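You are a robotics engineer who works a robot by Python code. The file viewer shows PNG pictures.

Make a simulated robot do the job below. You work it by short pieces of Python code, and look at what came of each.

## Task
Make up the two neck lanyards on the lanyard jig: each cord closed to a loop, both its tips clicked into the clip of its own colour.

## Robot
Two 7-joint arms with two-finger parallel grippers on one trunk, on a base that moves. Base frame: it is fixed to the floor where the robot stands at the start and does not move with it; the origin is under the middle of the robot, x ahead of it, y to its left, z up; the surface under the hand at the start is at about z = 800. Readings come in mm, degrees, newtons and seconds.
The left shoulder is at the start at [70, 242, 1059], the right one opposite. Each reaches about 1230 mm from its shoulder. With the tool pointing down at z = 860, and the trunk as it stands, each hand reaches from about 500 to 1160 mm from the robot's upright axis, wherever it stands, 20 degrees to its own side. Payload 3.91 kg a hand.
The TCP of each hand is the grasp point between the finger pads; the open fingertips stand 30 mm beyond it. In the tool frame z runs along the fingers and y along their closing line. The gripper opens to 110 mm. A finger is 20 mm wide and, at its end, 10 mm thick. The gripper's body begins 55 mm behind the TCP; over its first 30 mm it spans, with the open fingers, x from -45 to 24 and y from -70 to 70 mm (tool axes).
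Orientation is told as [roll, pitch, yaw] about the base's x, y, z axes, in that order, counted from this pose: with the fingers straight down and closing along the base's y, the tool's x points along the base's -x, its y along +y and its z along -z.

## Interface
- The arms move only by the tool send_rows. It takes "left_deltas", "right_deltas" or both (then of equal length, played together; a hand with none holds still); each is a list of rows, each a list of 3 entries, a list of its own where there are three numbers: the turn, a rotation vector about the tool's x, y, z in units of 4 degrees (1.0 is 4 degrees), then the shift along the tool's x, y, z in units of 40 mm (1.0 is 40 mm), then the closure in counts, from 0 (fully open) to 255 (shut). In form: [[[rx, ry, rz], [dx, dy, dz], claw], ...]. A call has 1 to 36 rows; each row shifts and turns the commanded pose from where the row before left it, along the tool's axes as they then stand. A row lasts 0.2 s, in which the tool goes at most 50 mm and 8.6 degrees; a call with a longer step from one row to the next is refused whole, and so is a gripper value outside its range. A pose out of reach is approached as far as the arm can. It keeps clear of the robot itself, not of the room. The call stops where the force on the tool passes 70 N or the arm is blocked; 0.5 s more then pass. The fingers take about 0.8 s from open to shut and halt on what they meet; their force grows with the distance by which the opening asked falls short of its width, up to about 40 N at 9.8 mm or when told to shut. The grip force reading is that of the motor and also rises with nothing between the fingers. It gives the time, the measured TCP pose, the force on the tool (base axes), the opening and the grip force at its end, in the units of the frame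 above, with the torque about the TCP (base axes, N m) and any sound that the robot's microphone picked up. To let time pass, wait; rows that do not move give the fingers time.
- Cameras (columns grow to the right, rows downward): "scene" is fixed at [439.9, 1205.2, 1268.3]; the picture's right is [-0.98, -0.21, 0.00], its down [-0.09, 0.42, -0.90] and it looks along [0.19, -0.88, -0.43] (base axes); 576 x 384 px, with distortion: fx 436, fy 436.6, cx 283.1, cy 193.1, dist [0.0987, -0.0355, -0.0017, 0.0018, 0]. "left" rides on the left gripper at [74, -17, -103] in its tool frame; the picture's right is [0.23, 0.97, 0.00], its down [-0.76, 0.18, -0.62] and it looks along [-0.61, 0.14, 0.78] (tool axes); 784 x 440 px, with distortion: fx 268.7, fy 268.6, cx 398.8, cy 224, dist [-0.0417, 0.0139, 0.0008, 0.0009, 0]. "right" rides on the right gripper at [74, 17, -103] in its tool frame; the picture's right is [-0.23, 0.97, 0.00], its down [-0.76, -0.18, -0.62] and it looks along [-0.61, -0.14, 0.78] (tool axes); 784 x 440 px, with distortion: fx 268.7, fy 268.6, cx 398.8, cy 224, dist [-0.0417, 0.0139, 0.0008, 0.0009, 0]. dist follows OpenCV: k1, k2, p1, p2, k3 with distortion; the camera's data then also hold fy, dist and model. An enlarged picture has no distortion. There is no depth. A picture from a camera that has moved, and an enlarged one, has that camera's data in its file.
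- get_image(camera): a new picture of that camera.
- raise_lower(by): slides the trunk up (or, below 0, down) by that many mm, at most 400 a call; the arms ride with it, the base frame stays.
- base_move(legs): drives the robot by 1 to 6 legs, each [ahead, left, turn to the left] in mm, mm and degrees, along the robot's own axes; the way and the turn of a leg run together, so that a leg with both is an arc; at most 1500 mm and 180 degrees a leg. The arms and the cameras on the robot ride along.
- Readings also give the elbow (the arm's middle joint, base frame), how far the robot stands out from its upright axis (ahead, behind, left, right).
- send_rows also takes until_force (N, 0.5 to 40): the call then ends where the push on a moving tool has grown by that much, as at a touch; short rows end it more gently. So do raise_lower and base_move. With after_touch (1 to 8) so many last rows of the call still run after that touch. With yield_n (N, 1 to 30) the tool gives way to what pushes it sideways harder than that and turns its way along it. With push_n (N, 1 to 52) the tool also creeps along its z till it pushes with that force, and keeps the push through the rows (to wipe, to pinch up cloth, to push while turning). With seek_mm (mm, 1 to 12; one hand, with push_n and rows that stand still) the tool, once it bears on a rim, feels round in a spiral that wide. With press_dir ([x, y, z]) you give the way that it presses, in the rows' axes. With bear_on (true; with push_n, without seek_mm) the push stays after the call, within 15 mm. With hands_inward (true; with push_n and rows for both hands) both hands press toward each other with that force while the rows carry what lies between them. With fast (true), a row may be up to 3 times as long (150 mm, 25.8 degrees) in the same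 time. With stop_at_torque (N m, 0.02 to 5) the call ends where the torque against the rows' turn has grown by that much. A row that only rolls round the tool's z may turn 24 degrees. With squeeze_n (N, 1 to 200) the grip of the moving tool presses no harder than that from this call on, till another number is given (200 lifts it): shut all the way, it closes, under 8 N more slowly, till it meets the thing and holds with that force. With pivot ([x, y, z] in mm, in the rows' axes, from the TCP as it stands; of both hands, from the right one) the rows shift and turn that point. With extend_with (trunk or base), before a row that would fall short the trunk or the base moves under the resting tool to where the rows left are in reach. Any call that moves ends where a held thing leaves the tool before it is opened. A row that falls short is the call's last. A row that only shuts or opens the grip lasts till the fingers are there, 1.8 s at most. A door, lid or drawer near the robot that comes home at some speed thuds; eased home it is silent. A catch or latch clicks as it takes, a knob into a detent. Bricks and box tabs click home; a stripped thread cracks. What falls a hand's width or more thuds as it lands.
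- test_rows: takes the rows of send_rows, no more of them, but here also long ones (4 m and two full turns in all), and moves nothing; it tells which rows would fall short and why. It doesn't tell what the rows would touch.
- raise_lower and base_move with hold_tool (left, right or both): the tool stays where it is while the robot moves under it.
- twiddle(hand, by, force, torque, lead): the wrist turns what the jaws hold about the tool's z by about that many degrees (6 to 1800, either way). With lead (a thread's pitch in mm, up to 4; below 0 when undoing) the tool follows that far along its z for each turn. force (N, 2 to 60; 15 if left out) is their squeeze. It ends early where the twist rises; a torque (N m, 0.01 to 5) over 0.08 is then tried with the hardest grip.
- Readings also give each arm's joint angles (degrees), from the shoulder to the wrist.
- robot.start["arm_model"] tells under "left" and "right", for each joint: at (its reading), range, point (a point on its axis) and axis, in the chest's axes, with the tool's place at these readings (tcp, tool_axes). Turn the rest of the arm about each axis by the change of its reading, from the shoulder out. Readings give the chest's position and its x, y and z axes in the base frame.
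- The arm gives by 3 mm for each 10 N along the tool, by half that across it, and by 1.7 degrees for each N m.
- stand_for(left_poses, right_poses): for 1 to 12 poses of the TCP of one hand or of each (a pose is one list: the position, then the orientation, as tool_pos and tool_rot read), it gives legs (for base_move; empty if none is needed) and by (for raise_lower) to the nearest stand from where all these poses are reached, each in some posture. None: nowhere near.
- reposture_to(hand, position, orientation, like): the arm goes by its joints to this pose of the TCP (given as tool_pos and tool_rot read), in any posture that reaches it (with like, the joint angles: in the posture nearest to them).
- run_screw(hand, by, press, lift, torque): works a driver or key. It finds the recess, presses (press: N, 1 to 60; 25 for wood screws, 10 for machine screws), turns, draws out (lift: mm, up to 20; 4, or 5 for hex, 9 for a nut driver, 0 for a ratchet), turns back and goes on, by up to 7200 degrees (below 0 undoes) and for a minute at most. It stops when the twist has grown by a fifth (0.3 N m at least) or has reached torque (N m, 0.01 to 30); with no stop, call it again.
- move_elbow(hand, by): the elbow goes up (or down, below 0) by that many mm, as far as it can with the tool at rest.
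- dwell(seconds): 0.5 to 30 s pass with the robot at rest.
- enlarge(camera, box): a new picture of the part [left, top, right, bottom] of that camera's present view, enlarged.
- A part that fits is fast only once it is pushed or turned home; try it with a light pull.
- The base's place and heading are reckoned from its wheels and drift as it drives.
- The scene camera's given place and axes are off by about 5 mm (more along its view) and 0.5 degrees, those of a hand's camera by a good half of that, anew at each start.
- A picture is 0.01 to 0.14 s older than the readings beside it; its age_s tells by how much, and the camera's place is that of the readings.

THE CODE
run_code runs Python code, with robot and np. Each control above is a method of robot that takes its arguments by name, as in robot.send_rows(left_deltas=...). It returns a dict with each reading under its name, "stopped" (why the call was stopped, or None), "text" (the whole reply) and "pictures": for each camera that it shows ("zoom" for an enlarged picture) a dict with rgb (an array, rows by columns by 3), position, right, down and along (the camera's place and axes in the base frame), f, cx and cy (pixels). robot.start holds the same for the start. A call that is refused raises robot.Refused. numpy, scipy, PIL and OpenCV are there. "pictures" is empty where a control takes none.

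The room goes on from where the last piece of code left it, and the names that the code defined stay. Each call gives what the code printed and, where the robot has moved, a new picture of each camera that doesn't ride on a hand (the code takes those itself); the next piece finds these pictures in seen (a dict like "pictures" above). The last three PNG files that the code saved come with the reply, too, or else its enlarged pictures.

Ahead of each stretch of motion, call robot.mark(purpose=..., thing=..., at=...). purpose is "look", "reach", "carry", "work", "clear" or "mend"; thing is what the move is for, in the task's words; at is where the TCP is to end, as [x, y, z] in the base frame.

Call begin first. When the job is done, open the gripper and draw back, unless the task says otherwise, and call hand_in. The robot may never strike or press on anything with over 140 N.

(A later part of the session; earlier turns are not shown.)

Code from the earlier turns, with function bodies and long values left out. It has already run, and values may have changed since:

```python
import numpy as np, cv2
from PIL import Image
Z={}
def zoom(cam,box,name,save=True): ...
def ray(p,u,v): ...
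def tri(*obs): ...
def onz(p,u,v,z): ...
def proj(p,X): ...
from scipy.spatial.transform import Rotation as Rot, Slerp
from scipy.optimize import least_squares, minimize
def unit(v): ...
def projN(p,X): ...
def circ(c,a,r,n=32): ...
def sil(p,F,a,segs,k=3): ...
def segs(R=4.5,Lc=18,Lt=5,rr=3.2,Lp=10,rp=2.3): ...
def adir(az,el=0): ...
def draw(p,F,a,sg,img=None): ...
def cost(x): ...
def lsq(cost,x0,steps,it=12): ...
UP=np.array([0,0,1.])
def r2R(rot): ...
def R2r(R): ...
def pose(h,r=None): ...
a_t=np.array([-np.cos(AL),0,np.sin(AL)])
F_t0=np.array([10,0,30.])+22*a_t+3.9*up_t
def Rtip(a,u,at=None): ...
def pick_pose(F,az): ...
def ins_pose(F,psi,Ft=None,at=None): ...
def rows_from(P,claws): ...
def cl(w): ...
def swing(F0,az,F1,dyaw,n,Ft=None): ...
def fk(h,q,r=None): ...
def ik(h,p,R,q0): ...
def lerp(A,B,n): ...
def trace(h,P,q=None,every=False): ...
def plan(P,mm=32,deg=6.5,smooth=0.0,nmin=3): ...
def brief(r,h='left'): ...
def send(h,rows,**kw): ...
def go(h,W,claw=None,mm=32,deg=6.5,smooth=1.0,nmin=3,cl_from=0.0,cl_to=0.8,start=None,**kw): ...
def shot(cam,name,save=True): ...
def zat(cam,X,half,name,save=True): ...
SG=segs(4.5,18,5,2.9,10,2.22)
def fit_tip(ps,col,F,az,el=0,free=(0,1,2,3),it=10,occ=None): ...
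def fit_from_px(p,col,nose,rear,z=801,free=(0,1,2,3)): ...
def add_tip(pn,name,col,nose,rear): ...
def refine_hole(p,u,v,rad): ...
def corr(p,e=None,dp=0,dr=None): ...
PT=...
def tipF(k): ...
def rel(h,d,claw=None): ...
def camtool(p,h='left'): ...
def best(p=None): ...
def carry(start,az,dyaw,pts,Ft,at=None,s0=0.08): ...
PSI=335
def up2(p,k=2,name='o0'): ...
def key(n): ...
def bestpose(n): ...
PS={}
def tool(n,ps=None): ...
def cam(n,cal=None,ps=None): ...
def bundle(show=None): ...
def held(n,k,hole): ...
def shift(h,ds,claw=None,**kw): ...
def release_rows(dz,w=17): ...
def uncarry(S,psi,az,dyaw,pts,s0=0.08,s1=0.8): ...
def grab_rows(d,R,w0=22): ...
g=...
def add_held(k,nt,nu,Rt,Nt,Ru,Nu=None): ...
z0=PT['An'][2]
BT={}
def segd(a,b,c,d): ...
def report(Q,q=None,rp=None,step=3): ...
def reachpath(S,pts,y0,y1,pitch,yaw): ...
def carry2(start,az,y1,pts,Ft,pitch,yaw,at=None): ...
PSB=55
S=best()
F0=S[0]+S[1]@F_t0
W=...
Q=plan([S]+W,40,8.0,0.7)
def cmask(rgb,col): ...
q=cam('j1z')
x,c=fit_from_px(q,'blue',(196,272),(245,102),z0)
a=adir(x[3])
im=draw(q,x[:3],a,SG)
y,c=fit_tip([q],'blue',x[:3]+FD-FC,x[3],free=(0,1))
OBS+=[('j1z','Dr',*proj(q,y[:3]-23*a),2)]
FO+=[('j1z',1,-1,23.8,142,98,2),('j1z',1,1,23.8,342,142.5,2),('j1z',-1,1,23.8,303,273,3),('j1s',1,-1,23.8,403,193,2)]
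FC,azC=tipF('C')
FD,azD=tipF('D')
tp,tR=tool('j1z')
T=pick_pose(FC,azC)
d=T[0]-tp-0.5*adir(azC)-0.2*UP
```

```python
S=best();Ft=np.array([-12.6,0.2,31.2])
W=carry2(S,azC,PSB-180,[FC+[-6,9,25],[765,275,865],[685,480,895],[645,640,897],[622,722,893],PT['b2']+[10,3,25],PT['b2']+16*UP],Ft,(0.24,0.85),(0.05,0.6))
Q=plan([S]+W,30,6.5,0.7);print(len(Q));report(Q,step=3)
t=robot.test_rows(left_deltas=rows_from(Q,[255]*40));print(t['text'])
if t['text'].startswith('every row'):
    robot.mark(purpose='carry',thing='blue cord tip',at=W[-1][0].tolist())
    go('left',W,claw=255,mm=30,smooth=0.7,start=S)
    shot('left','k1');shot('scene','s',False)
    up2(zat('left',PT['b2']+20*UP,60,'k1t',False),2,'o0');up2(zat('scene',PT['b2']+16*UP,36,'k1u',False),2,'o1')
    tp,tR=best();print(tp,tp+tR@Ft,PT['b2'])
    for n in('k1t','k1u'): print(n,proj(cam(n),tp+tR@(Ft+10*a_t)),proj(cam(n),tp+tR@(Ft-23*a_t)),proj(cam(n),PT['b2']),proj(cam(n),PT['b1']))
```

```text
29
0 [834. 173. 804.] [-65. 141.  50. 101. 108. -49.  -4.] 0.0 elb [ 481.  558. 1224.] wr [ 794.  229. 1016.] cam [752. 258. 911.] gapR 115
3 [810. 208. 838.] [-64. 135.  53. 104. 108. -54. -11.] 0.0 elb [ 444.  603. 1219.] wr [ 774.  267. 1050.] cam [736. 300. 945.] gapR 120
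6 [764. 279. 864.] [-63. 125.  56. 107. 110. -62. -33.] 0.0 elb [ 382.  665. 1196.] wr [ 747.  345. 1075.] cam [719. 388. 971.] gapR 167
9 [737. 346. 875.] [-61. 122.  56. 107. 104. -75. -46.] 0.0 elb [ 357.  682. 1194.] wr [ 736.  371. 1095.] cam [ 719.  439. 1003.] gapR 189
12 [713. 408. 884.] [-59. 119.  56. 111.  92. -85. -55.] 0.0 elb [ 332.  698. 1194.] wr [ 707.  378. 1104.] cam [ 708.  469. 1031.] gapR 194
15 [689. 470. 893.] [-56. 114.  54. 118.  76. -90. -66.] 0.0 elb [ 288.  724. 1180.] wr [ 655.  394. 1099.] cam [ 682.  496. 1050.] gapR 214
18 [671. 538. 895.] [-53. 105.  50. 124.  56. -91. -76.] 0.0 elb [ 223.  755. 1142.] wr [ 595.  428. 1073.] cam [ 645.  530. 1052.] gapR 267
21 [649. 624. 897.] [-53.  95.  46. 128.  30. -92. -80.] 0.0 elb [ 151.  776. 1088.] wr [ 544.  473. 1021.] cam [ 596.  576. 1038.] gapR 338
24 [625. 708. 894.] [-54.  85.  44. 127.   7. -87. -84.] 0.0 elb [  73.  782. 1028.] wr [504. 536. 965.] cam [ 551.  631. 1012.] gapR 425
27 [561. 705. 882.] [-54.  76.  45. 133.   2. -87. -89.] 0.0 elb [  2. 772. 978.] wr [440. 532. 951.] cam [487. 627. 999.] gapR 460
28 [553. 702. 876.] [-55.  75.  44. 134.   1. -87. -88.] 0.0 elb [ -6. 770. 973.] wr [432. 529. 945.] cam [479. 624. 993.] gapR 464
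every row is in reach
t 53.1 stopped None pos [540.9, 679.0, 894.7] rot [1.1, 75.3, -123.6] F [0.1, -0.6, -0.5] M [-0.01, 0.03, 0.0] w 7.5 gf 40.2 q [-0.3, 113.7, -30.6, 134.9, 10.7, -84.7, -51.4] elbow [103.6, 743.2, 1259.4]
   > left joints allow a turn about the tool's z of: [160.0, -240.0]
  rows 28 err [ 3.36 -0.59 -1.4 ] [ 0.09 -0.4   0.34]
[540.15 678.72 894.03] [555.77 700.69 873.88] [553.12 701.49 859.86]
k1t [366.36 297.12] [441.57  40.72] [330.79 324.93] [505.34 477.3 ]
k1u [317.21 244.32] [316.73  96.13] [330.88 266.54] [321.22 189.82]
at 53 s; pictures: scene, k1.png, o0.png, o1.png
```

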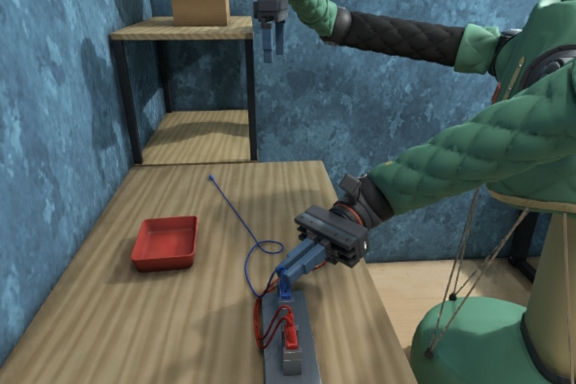

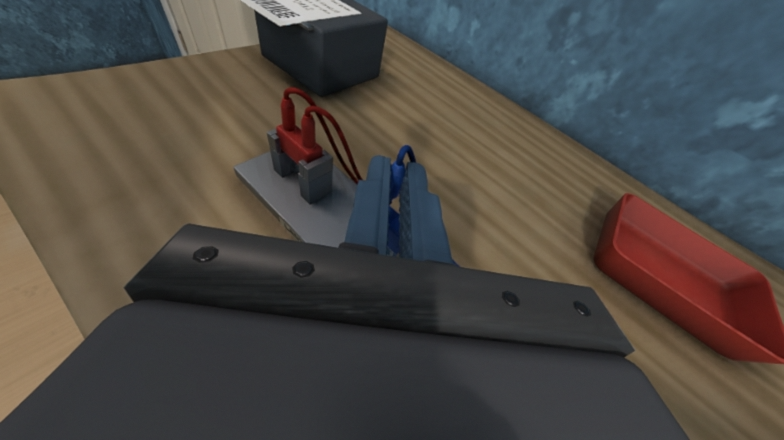

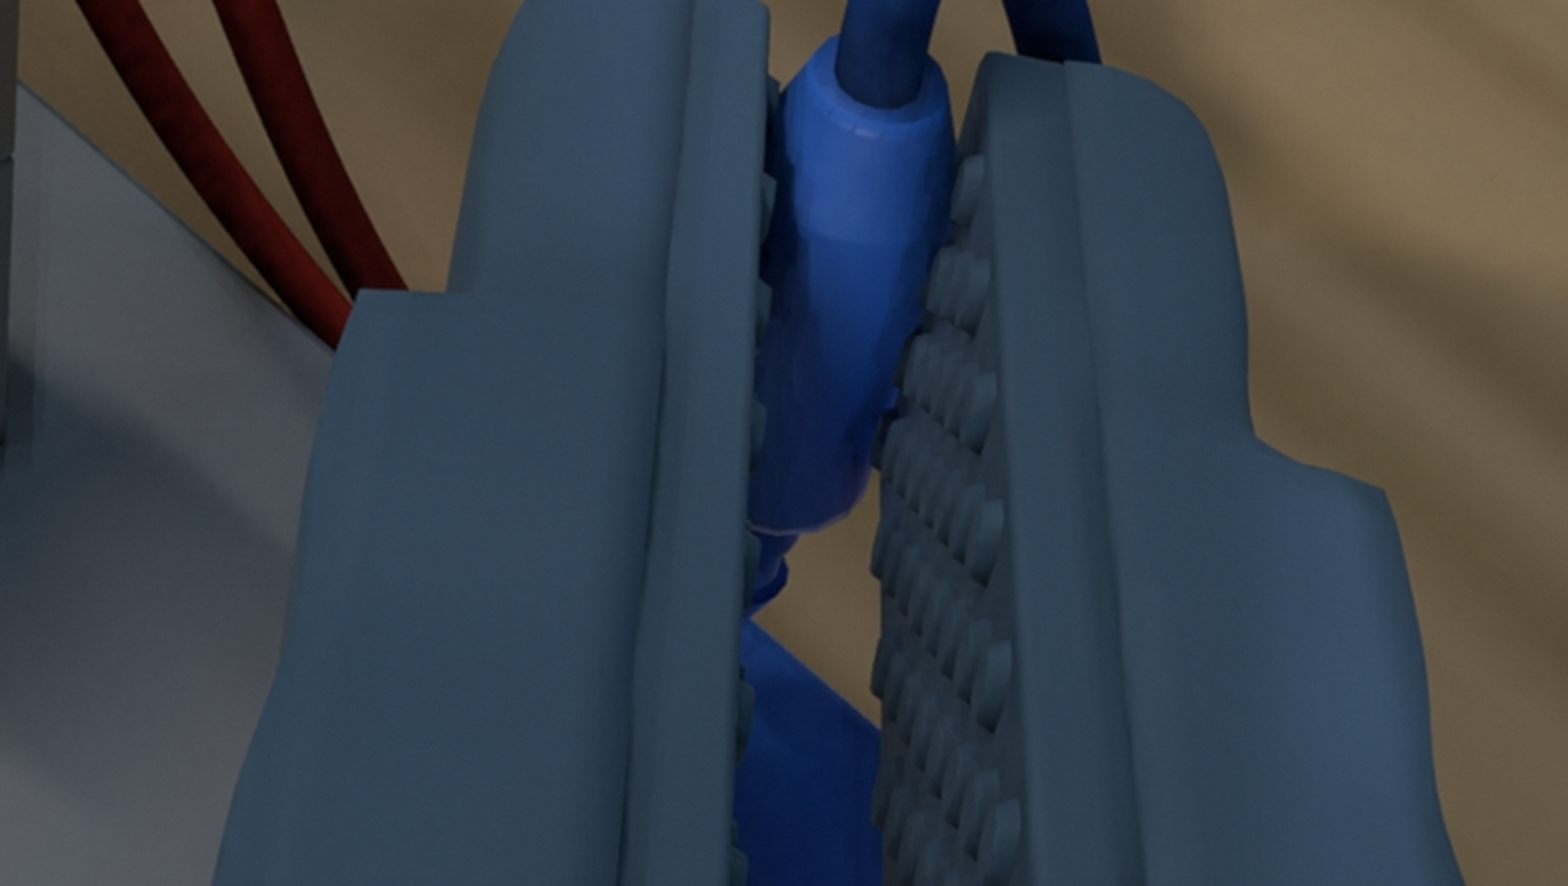

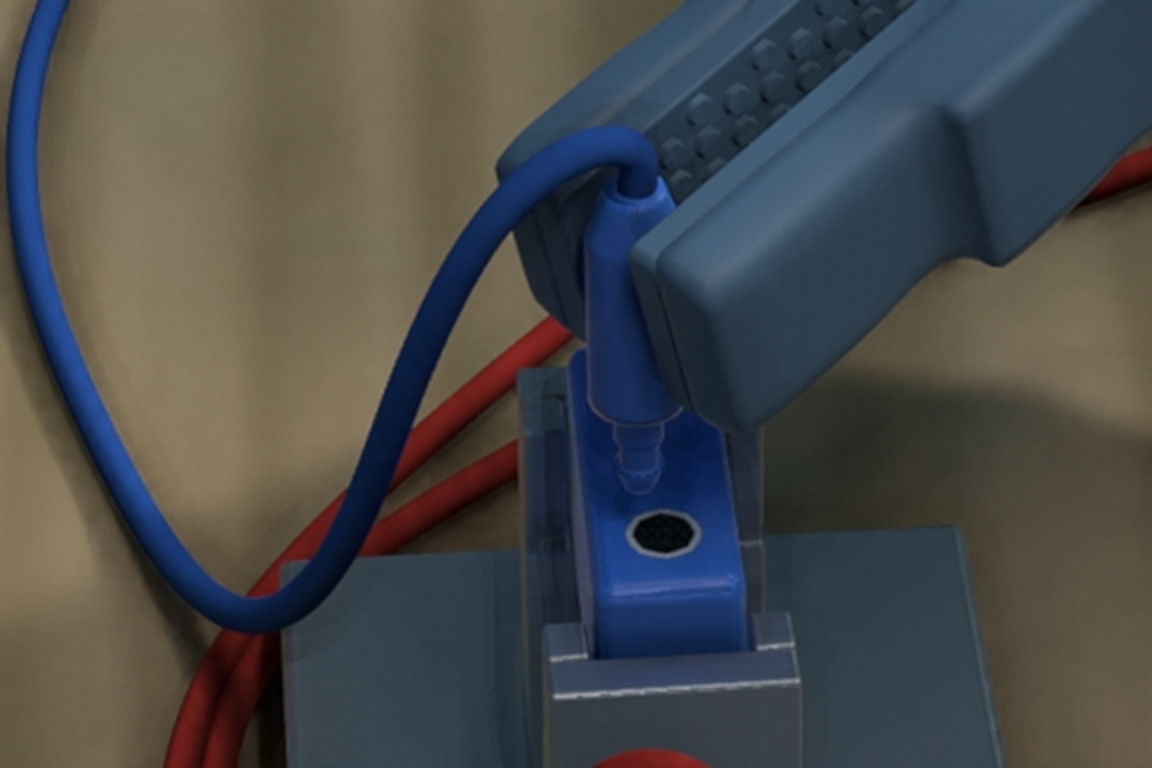

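```python
add_held('T4','k1t','k1u',(439.8,42),(365,300.5),(318.8,94.3),(319.3,242.3));FO+=[('k1t',1,1,7.5,494,25.5,2)]
OBS.append(('k1u','b2',*refine_hole(Z['k1u'],331.5,266.5,16),1))
bundle(['b2','T4N','T4R']);Ft,at=held('k1t','T4','b2')
a=unit(PT['T4N']-PT['T4R']);q=cam('k1u');im=draw(q,PT['T4N']-10*a,a,SG[:-1]);im=draw(q,PT['b2'],UP,[(0,2.8,0,3.6)],im);Image.fromarray(im).resize((1152,768)).save('o0.png')
zat('left',(PT['r1']+PT['r2'])/2+12*UP,50,'k1r',False);q=cam('k1r');im=q['rgb'].copy()
for k in('r1','r2'): im=draw(q,PT[k],-UP,[(-23,2.9,-18,4.5),(0,4.5,0,4.5)],im)
Image.fromarray(np.vstack([q['rgb'],im])).save('o1.png')
```

```text
cost 27.4 n 254 cal {'left': array([ 1.24,  3.23, -1.4 , -0.45,  0.  ,  0.27]), 'scene': array([-1.93,  1.66, -1.75,  0.22, -0.37,  0.44])} finger [-0.12  0.91 -0.24]
  b2 [553.08 701.5  859.9 ]
  T4N [555.49 700.3  864.09]
  T4R [555.29 700.43 897.13]
  res ('h1z', -1, 1) [ 0.98 -2.07]
axis [ 0.01 -0.   -1.  ] F in tool [-12.55   0.05  30.63] axis in tool [-0.97  0.    0.26] nose - hole [ 2.41 -1.19  4.2 ] tool [540.24 678.73 894.04] corr [ 0.09  0.01  0.02  0.   -0.   -0.  ]
at 53 s; pictures: o0.png, o1.png
```

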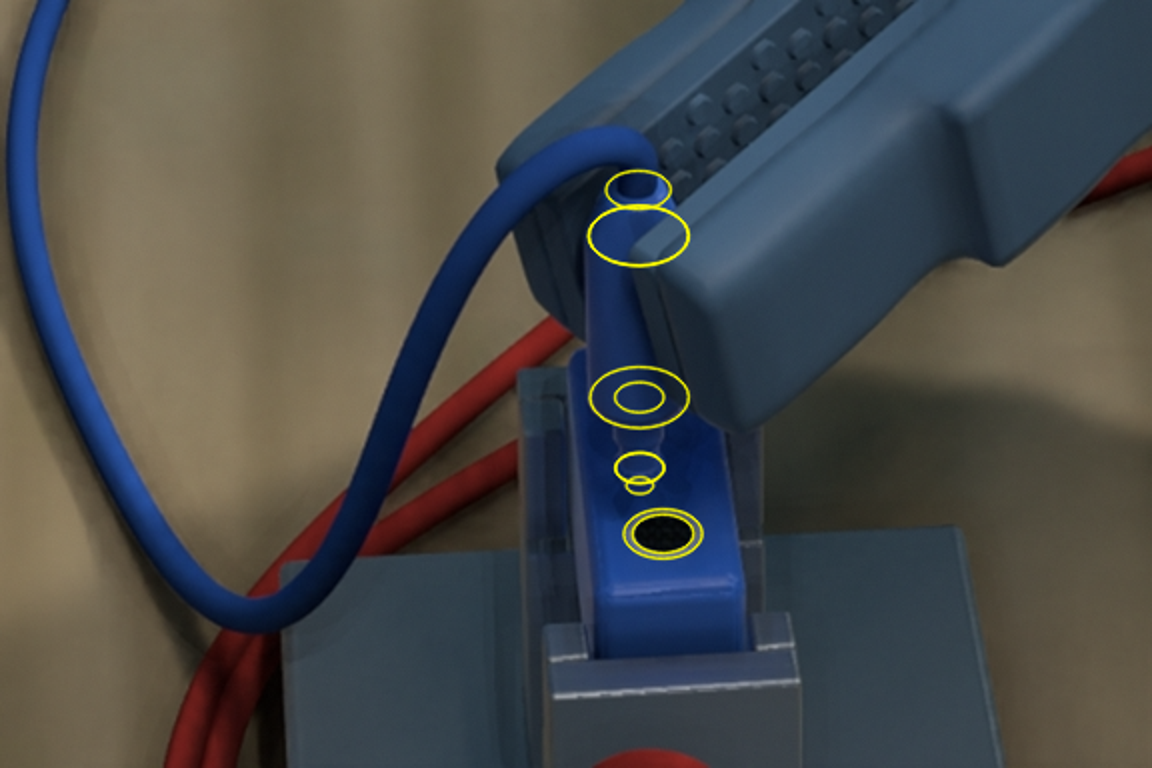

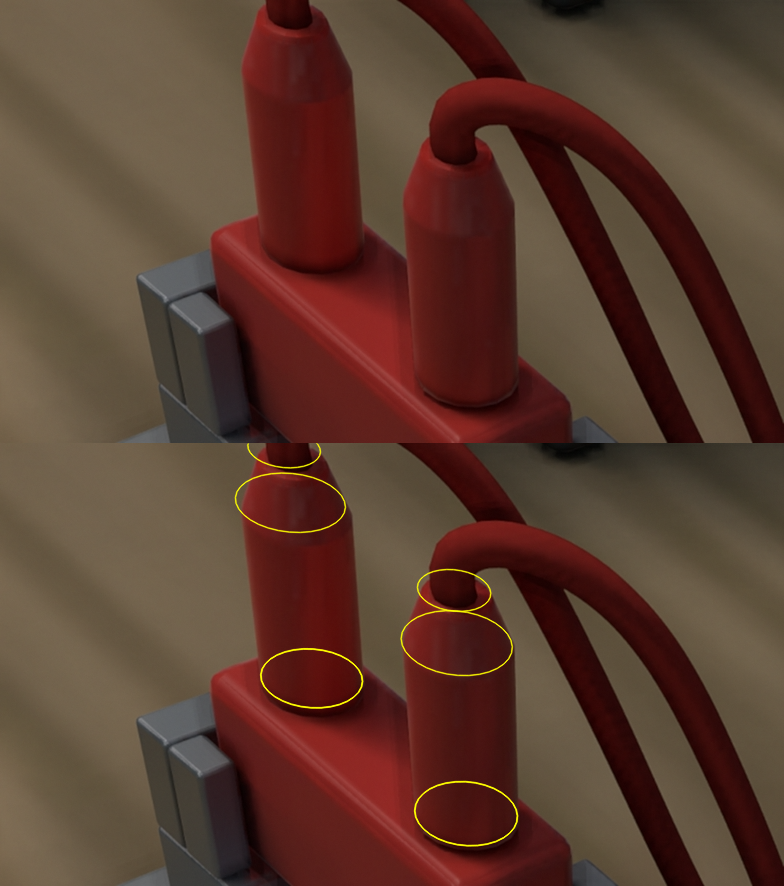

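```python
e=PT['b2']-PT['T4N']
robot.mark(purpose='carry',thing='blue cord tip',at=(best()[0]+e+1.0*UP).tolist())
shift('left',[[e[0]*.6,e[1]*.6,-1.2],[e[0]*.4,e[1]*.4,e[2]+1.2+1.0]])
shot('left','k2',False);shot('scene','s',False)
up2(zat('left',PT['b2']+18*UP,60,'k2t',False),2,'o0');up2(zat('scene',PT['b2']+16*UP,36,'k2u',False),2,'o1')
tp,tR=best();print(tp,tp+tR@Ft-PT['b2'])
```

```text
t 53.9 stopped None pos [537.6, 680.8, 892.2] rot [1.1, 75.1, -123.6] F [-0.1, 0.4, 0.2] M [-0.02, 0.0, 0.02] w 7.5 gf 39.9 q [-0.2, 113.9, -31.3, 135.0, 10.4, -84.6, -51.0] elbow [103.3, 745.2, 1260.7]
   > left joints allow a turn about the tool's z of: [160.0, -240.0]
[537.23 680.8  891.45] [-0.69  0.88 11.55]
at 54 s; pictures: scene, o0.png, o1.png
```

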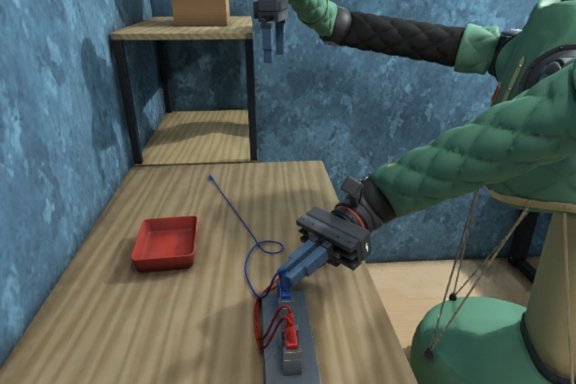

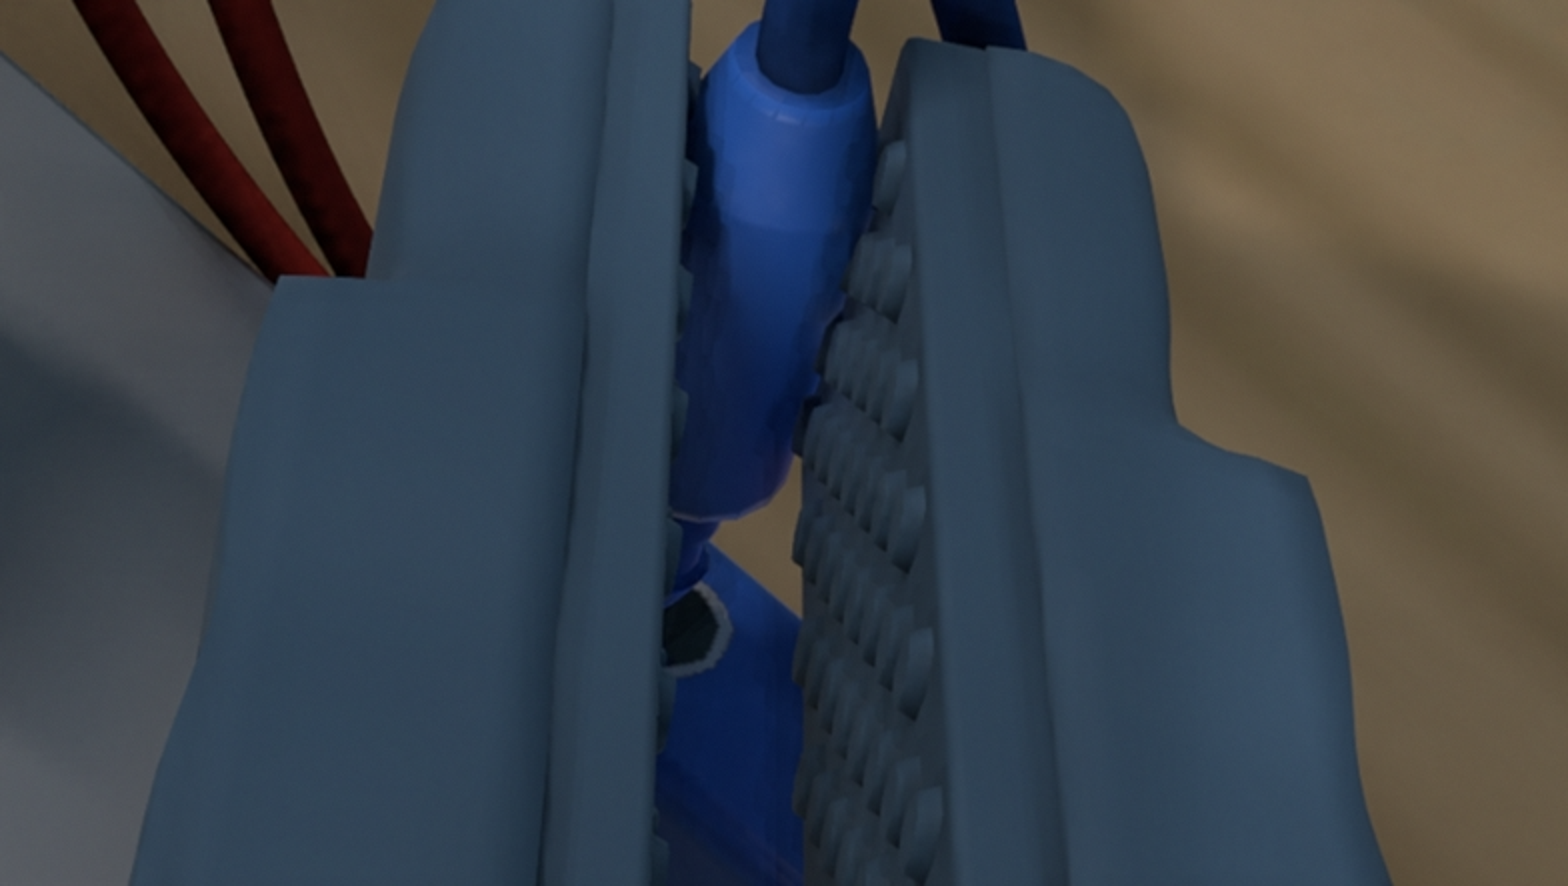

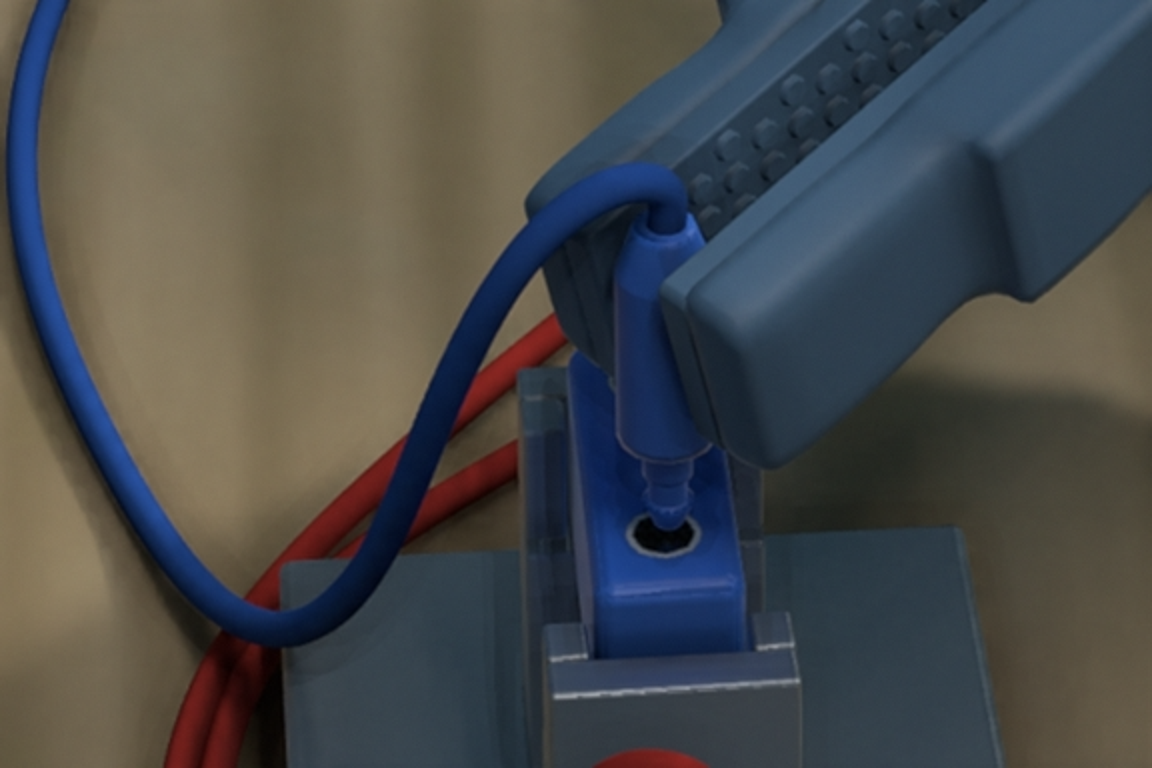

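```python
def fit_ring(q,X,pts,r=3.55):
    "hole centre (at its known height) whose ring passes through the given edge pixels"
    def f(x):
        P=projN(q,circ(np.array([x[0],x[1],X[2]]),UP,r,720));return [np.linalg.norm(P-np.array(p),axis=1).min() for p in pts]
    s=least_squares(f,X[:2],diff_step=1e-4);return np.array([*s.x,X[2]]),s.fun
q=cam('k2t');h,f=fit_ring(q,PT['b2'],np.array([(732,630),(724,598),(712,665),(680,677),(706,585)])/2);print(h,f,proj(q,h))
OBS.append(('k2t','b2',*proj(q,h),3))
add_held('T5','k2t','k2u',(400.3,35),(325.5,293.5),(333.3,113),(334,260.3));FO+=[('k2t',1,1,7.5,454.5,18.5,2)]
bundle(['b2','T5N','T5R']);Ft,at=held('k2t','T5','b2')
```

```text
[552.76 701.46 859.9 ] [0.08 1.08 0.32 0.15 1.23] [329.84 309.56]
cost 27.7 n 275 cal {'left': array([ 1.24,  3.21, -1.39, -0.45,  0.  ,  0.26]), 'scene': array([-1.9 ,  1.64, -1.8 ,  0.21, -0.37,  0.43])} finger [-0.13  0.91 -0.24]
  b2 [553.04 701.5  859.89]
  T5N [552.37 702.11 861.85]
  T5R [552.22 702.27 894.81]
  res ('h1z', -1, 1) [ 0.96 -2.07]
axis [ 0. -0. -1.] F in tool [-12.3   -0.01  30.29] axis in tool [-0.97  0.    0.26] nose - hole [-0.67  0.61  1.96] tool [537.36 680.77 891.53] corr [ 0.14 -0.03  0.08 -0.   -0.   -0.  ]
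at 54 s; pictures: none, as the robot has not moved
```

```python
robot.mark(purpose='work',thing='blue cord tip into blue clip',at=(best()[0]+[0.6,-0.55,-12]).tolist())
r=shift('left',[[0.6,-0.55,-1.0]]+[[0,0,-1.5]]*10+[[0,0,-0.6]],until_force=18)
print(best()[0])
shot('left','k3',False);shot('scene','s',False)
up2(zat('left',PT['b2']+3*UP,25,'k3t',False),1,'o0');up2(zat('scene',PT['b2']+12*UP,28,'k3u',False),2,'o1')
```

```text
t 56.5 stopped None pos [538.3, 680.3, 879.2] rot [1.8, 76.0, -123.1] F [1.2, 0.0, 11.7] M [0.25, -0.21, -0.04] w 7.5 gf 40.3 q [-1.6, 112.1, -31.0, 134.5, 8.1, -85.9, -50.8] elbow [108.0, 749.7, 1244.3]
   > left joints allow a turn about the tool's z of: [160.0, -240.0]
   > heard: snap
[537.44 680.16 879.11]
at 57 s; pictures: scene, o0.png, o1.png
```

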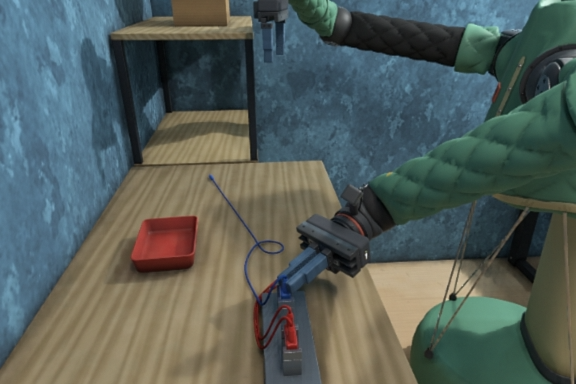

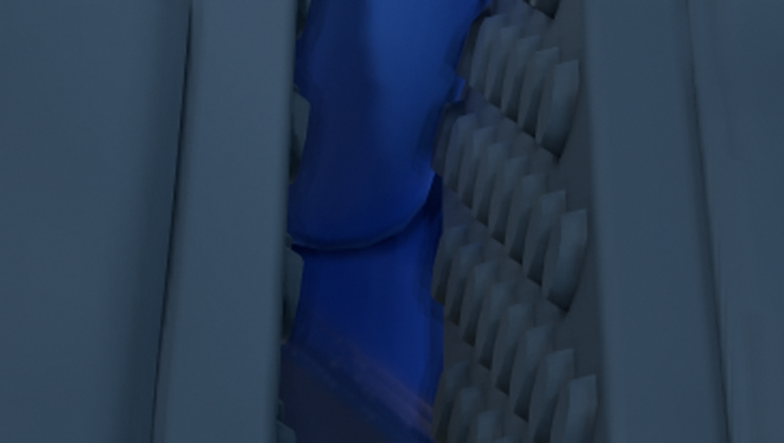

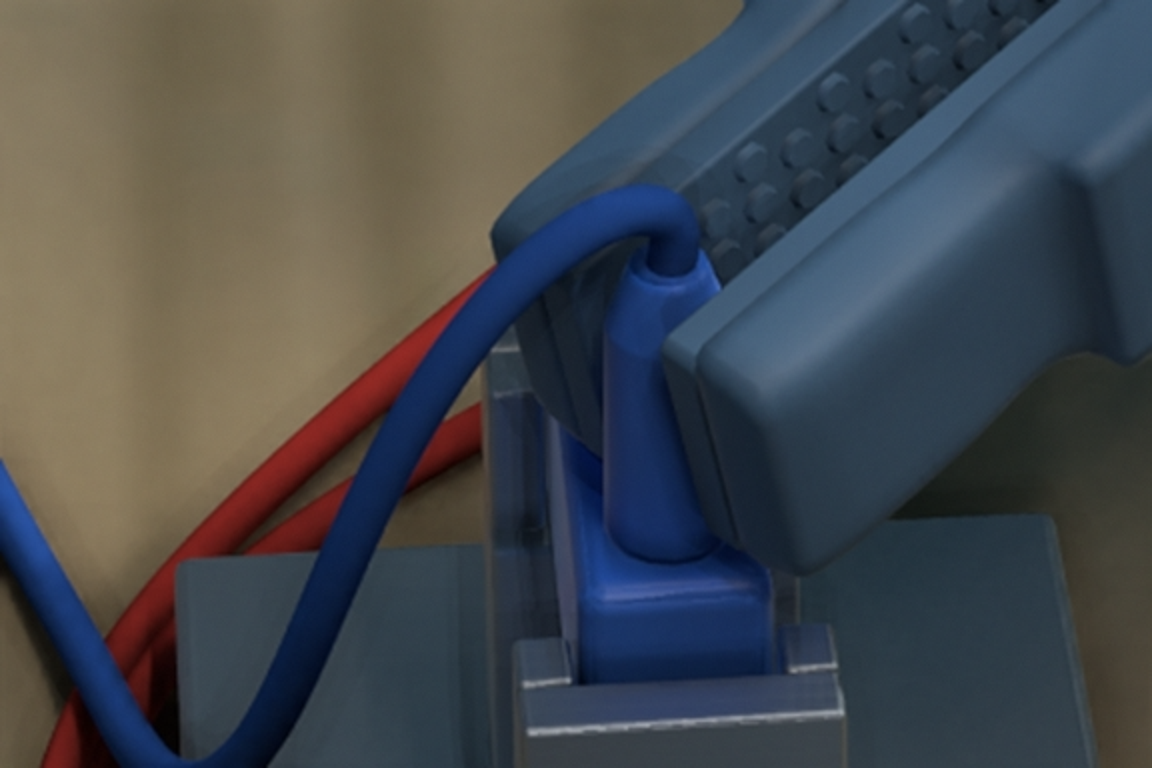

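```python
robot.mark(purpose='work',thing='blue cord tip, light pull',at=(best()[0]+[0,0,2]).tolist())
r=shift('left',[[0,0,2.4],[0,0,2.2],[0,0,1.6],[0,0,0],[0,0,0]])
print(best()[0])
shot('left','k4',False);shot('scene','s',False)
up2(zat('scene',PT['b2']+12*UP,28,'k4u',False),2,'o1');zat('scene',[640,540,803],70,'k4c')
p=zat('scene',[845,190,803],24,'sD');y,c=fit_tip([cam('sD')],'blue',FD,azD,free=(0,1));print(y,c,FD,azD)
```

```text
t 57.6 stopped None pos [538.3, 680.2, 880.9] rot [1.9, 75.0, -123.2] F [2.2, -0.6, -1.6] M [-0.12, -0.05, -0.05] w 7.9 gf 39.7 q [-1.5, 113.3, -31.1, 134.7, 9.4, -84.8, -50.1] elbow [109.1, 748.1, 1256.2]
   > left joints allow a turn about the tool's z of: [160.0, -240.0]
[536.56 680.53 880.55]
[867.88 196.8  803.98 -54.23   0.  ] 135.38793823858663 [867.85 196.8  803.98] -54.22681948966302
at 58 s; pictures: scene, o1.png, k4c.png, sD.png
```

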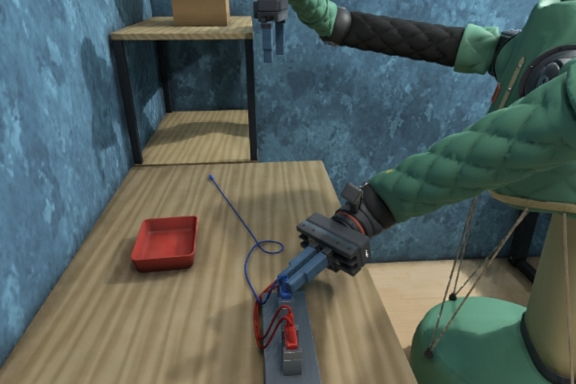

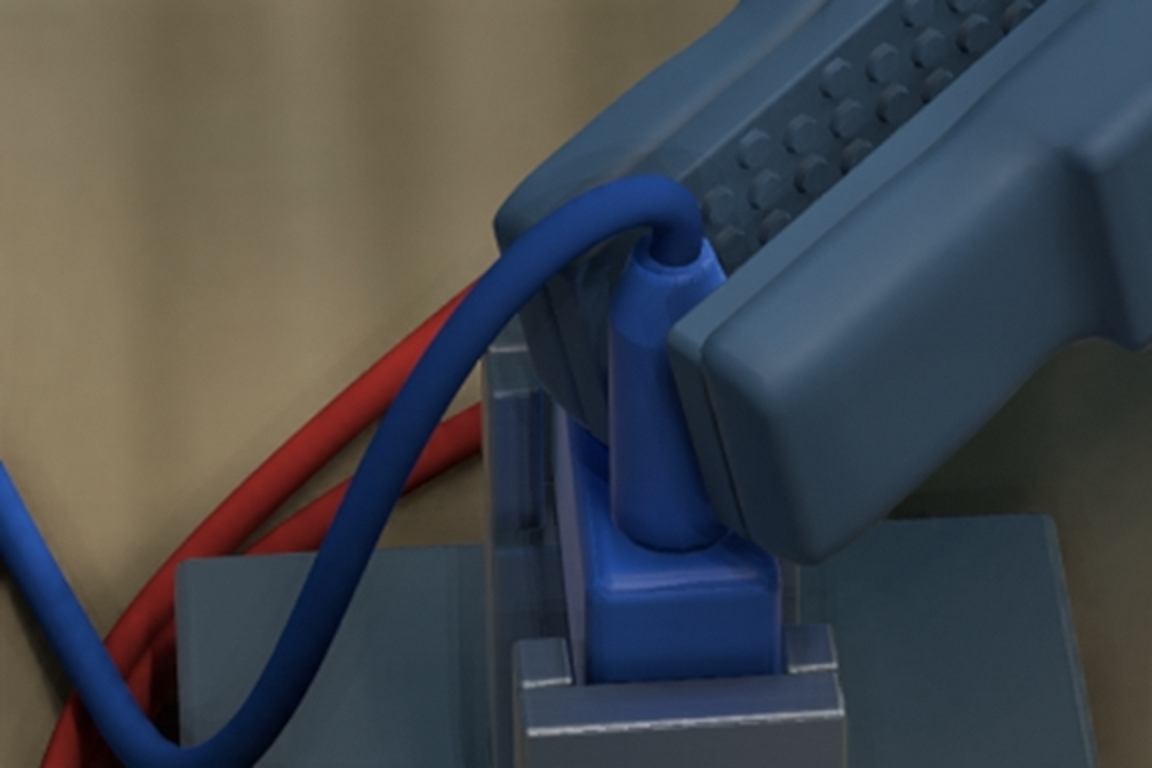

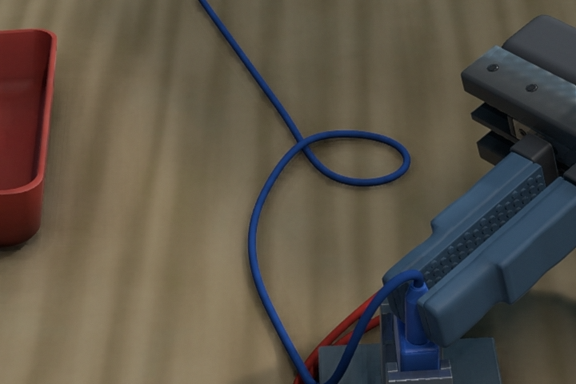

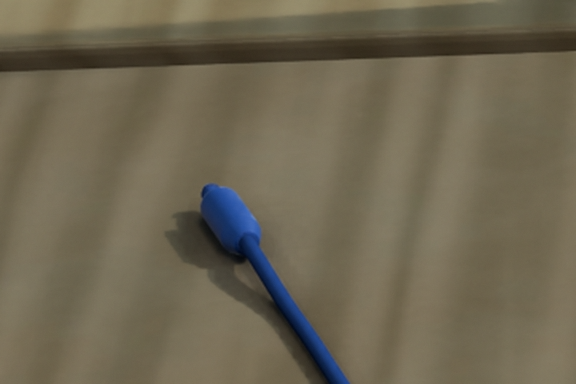

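```python
S=best();F0=S[0]+S[1]@F_t0
def toD(S):
    F0=S[0]+S[1]@F_t0
    return reachpath(S,[F0-22*adir(PSB)+6*UP,[550,640,900],[680,480,895],[800,290,865],FD+45*UP-22*adir(azD),FD+9*UP],PSB-180,azD,(0.05,0.75),(0.25,0.9))
W=toD(S);Q=plan([S]+W,34,7,0.7);print(len(Q));report(Q,step=3)
t=robot.test_rows(left_deltas=rows_from(Q,[cl(22)]*40));print(t['text'])
if t['text'].startswith('every row'):
    robot.mark(purpose='clear',thing='blue cord tip',at=(best()[0]-1.4*UP).tolist())
    send('left',release_rows(-1.4,16))
    S=best();W=toD(S)
    robot.mark(purpose='reach',thing='second blue cord tip',at=W[-1][0].tolist())
    go('left',W,claw=cl(23),mm=34,deg=7,smooth=0.7,start=S,cl_from=0.3)
    shot('left','m1',False);shot('scene','s',False)
    zat('left',FD-10*adir(azD),70,'m1z',False);zat('scene',FD-10*adir(azD),24,'m1s');zat('scene',PT['b2']+12*UP,36,'m1u')
    q=cam('m1z');x,c=fit_tip([q],'blue',FD,azD);print(x,c);Image.fromarray(draw(q,x[:3],adir(x[3]),SG)).save('o0.png')
```

```text
25
0 [553. 703. 860.] [ -2. 112. -30. 134.   9. -84. -51.] 0.0 elb [ 110.  750. 1245.] wr [431. 530. 930.] cam [477. 626. 977.] gapR 471
3 [549. 650. 891.] [ -0. 114. -24. 138.  22. -85. -56.] 0.0 elb [ 105.  744. 1261.] wr [433. 485. 985.] cam [ 482.  585. 1020.] gapR 420
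6 [604. 574. 898.] [-17. 111.   7. 132.  50. -84. -66.] 0.0 elb [ 163.  747. 1234.] wr [ 516.  442. 1054.] cam [ 566.  546. 1050.] gapR 321
9 [655. 511. 896.] [-33. 121.  23. 122.  76. -81. -59.] 0.0 elb [ 257.  699. 1284.] wr [ 615.  409. 1089.] cam [ 639.  517. 1054.] gapR 241
12 [700. 448. 890.] [-42. 126.  33. 112.  95. -77. -53.] 0.0 elb [ 315.  669. 1286.] wr [ 692.  394. 1105.] cam [ 689.  492. 1043.] gapR 210
15 [742. 382. 880.] [-49. 128.  39. 106. 109. -70. -45.] 0.0 elb [ 352.  656. 1268.] wr [ 741.  388. 1102.] cam [ 718.  462. 1015.] gapR 206
18 [784. 315. 869.] [-54. 129.  43. 103. 117. -58. -35.] 0.0 elb [ 379.  646. 1249.] wr [ 764.  373. 1082.] cam [732. 417. 979.] gapR 198
21 [840. 235. 853.] [-57. 139.  43.  99. 117. -50. -15.] 0.0 elb [ 443.  578. 1265.] wr [ 801.  292. 1064.] cam [760. 322. 960.] gapR 148
24 [868. 197. 813.] [-62. 144.  44.  95. 116. -47. -12.] 0.0 elb [ 483.  539. 1248.] wr [ 827.  253. 1024.] cam [786. 282. 920.] gapR 139
every row is in reach
t 58.7 stopped None pos [537.4, 681.5, 880.7] rot [1.1, 75.2, -124.0] F [0.9, -0.2, 0.2] M [0.02, -0.02, 0.0] w 15.6 gf 0.2 q [-1.7, 113.3, -31.1, 134.6, 9.1, -84.8, -50.2] elbow [109.0, 745.9, 1255.2]
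   > left joints allow a turn about the tool's z of: [160.0, -240.0]
t 64.0 stopped None pos [857.9, 212.1, 839.1] rot [-0.2, -14.6, -54.3] F [0.5, 1.0, -1.0] M [0.02, 0.03, -0.06] w 23.0 gf 0.0 q [-60.4, 144.5, 43.0, 96.1, 116.7, -46.5, -11.7] elbow [479.1, 535.8, 1259.3]
   > left joints allow a turn about the tool's z of: [160.0, -180.0]
  rows 24 err [ 1.8  -1.01 -1.55] [ 0.21  0.39 -0.12]
[867.42 195.72 802.12 -54.25   0.  ] 254.23275172362725
at 64 s; pictures: scene, m1s.png, m1u.png, o0.png
```

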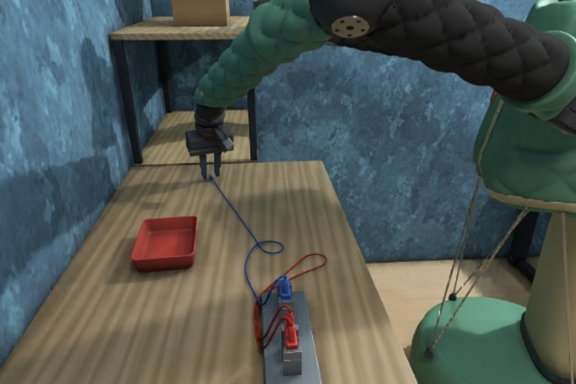

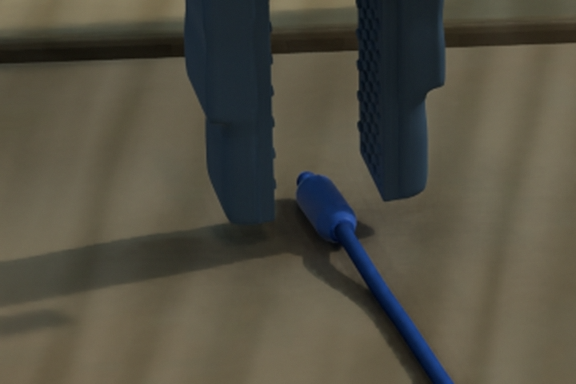

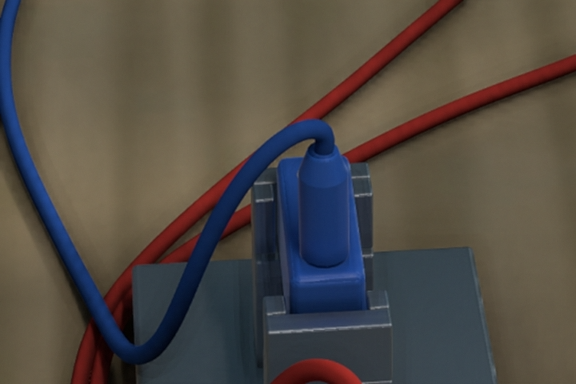

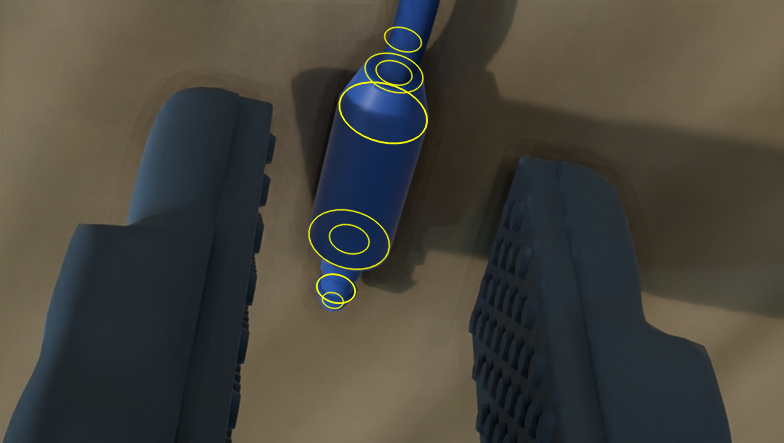

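```python
q=cam('m1z');a=adir(x[3]);OBS+=[('m1z','Dn',*proj(q,x[:3]+10*a),2),('m1z','Dr',*proj(q,x[:3]-23*a),2)]
FO+=[('m1z',1,-1,23,272,103,2),('m1z',1,1,23,520,155,2),('m1s',1,-1,23,383,201,2),('m1s',1,1,23,273,221,2)]
bundle(['Dn','Dr']);FD,azD=tipF('D');tp,tR=tool('m1z');T=pick_pose(FD,azD);d=T[0]-tp-0.5*adir(azD)-0.1*UP;print(tp,PS[key('m1z')],d)
if np.abs(d[:2]).max()<4 and -10<d[2]<-5:
    robot.mark(purpose='reach',thing='second blue cord tip',at=(tp+d).tolist())
    send('left',grab_rows(d,best()[1],23))
    shot('left','m2',False);shot('scene','s',False)
    up2(zat('left',FD-10*adir(azD),60,'m2z',False),2,'o0');zat('scene',FD-10*adir(azD),24,'m2s');print(best()[0])
```

```text
cost 31.3 n 293 cal {'left': array([ 1.25,  3.26, -1.5 , -0.45, -0.01,  0.32]), 'scene': array([-2.6 ,  1.43, -1.95,  0.2 , -0.3 ,  0.44])} finger [-0.12  0.91 -0.26]
  Dn [872.95 188.85 803.94]
  Dr [853.79 215.48 803.96]
  res ('h1z', -1, 1) [ 0.95 -2.09]
[858.42 211.94 839.11] [ 0.73  0.13  0.23 -0.01 -0.01 -0.  ] [-3.29  1.68 -7.6 ]
t 65.8 stopped None pos [853.7, 213.1, 832.3] rot [-0.1, -14.9, -54.4] F [0.1, -0.3, 0.2] M [0.02, -0.02, 0.0] w 7.8 gf 40.0 q [-60.6, 144.1, 42.7, 96.9, 116.0, -45.7, -11.4] elbow [478.3, 539.9, 1258.3]
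   > left joints allow a turn about the tool's z of: [160.0, -180.0]
[853.73 213.83 831.83]
at 66 s; pictures: scene, o0.png, m2s.png
```

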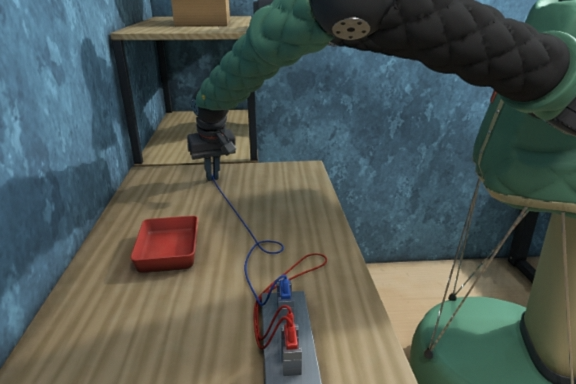

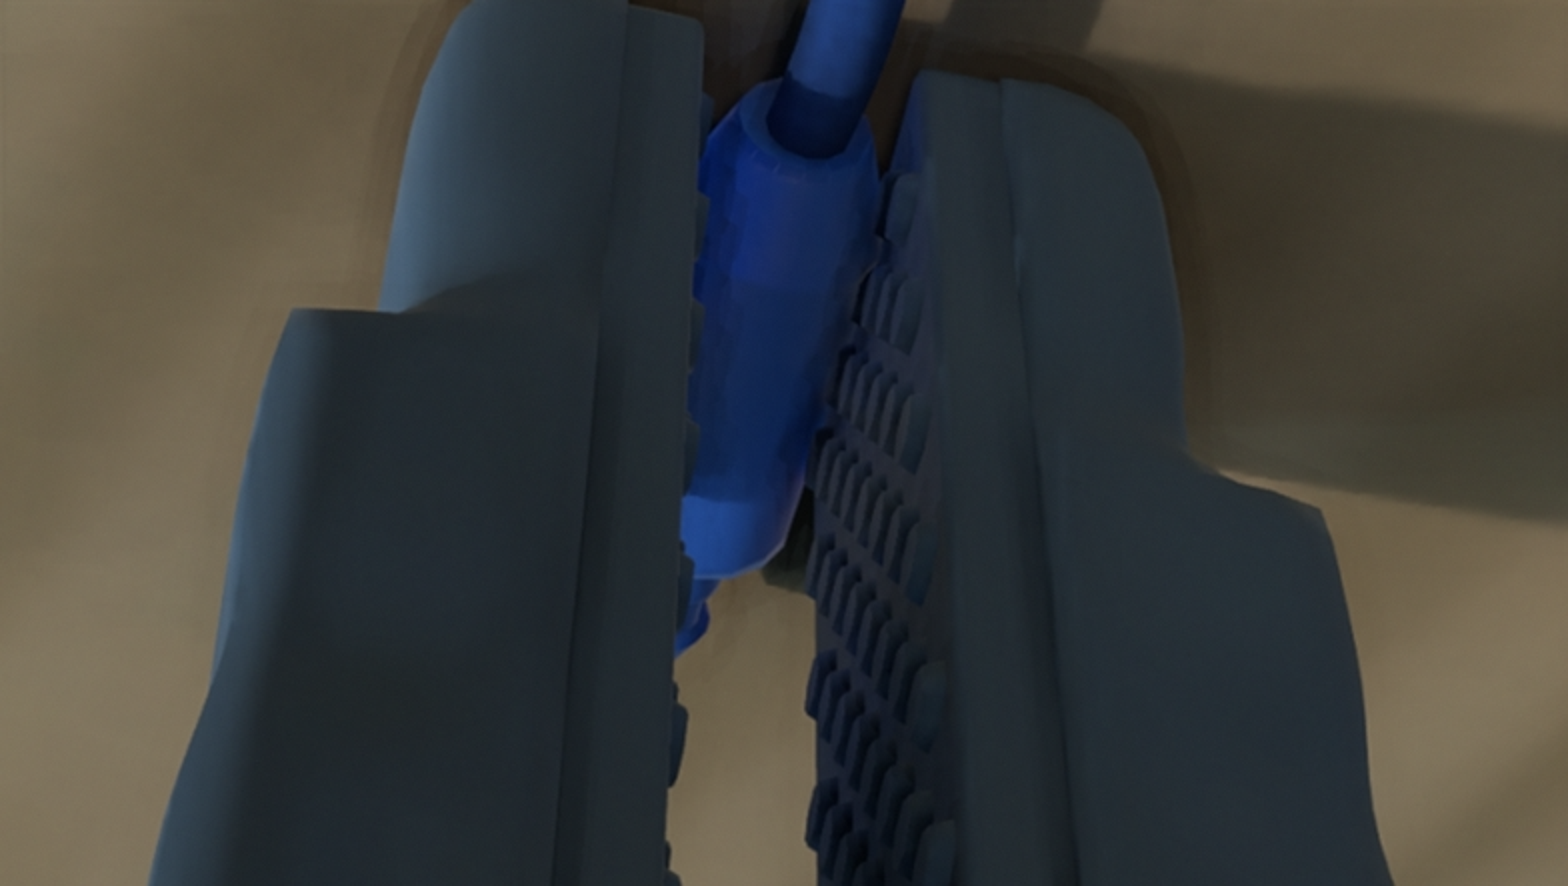

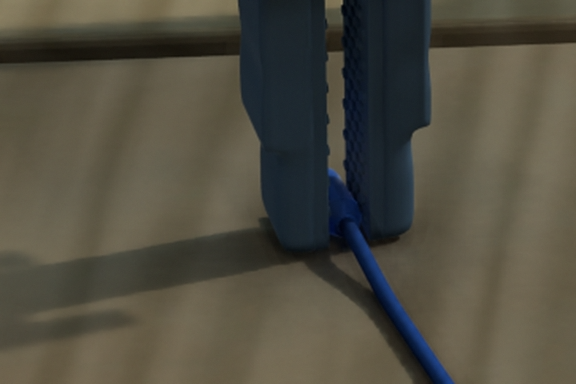

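```python
S=best();Ft=np.array([-13.3,0.0,31.0])
W=carry2(S,azD,PSB-180,[FD+[-6,9,25],[800,300,865],[712,490,895],[660,625,897],[625,670,893],PT['b1']+[10,-3,25],PT['b1']+16*UP],Ft,(0.24,0.85),(0.05,0.6))
Q=plan([S]+W,30,6.5,0.7);print(len(Q))
print('min gap',min(np.min(np.where((p+g@R.T)[:,2]<905,np.linalg.norm((p+g@R.T)[:,:2]-PT['b2'][:2],axis=1),99)) for p,R in Q)-4.5)
t=robot.test_rows(left_deltas=rows_from(Q,[255]*40));print(t['text'])
if t['text'].startswith('every row'):
    robot.mark(purpose='carry',thing='second blue cord tip',at=W[-1][0].tolist())
    go('left',W,claw=255,mm=30,smooth=0.7,start=S)
    shot('left','n1');shot('scene','s',False)
    up2(zat('left',PT['b1']+20*UP,60,'n1t',False),2,'o0');up2(zat('scene',PT['b1']+16*UP,36,'n1u',False),2,'o1')
    tp,tR=best();print(tp,tp+tR@Ft,PT['b1'])
    for n in('n1t','n1u'): print(n,proj(cam(n),tp+tR@(Ft+10*a_t)),proj(cam(n),tp+tR@(Ft-23*a_t)),proj(cam(n),PT['b1']),proj(cam(n),PT['b2']+23*UP))
```

```text
28
min gap 5.259238806835972
every row is in reach
t 71.6 stopped None pos [542.4, 657.8, 895.5] rot [-0.1, 75.1, -124.8] F [0.9, 0.5, -0.5] M [-0.02, 0.0, -0.03] w 7.8 gf 39.8 q [-5.3, 114.6, -25.4, 136.3, 12.4, -87.3, -50.4] elbow [120.9, 742.6, 1264.9]
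   > left joints allow a turn about the tool's z of: [150.0, -240.0]
  rows 27 err [-1.99  0.09 -1.28] [ 0.1  -0.04  0.3 ]
[541.96 657.87 894.77] [557.07 679.66 873.92] [559.59 679.42 859.91]
n1t [310.28 300.69] [384.71  44.95] [325.84 320.87] [191.74   8.71]
n1u [341.73 246.06] [340.58 100.63] [329.2 260.9] [338.08 235.37]
at 72 s; pictures: scene, n1.png, o0.png, o1.png
```

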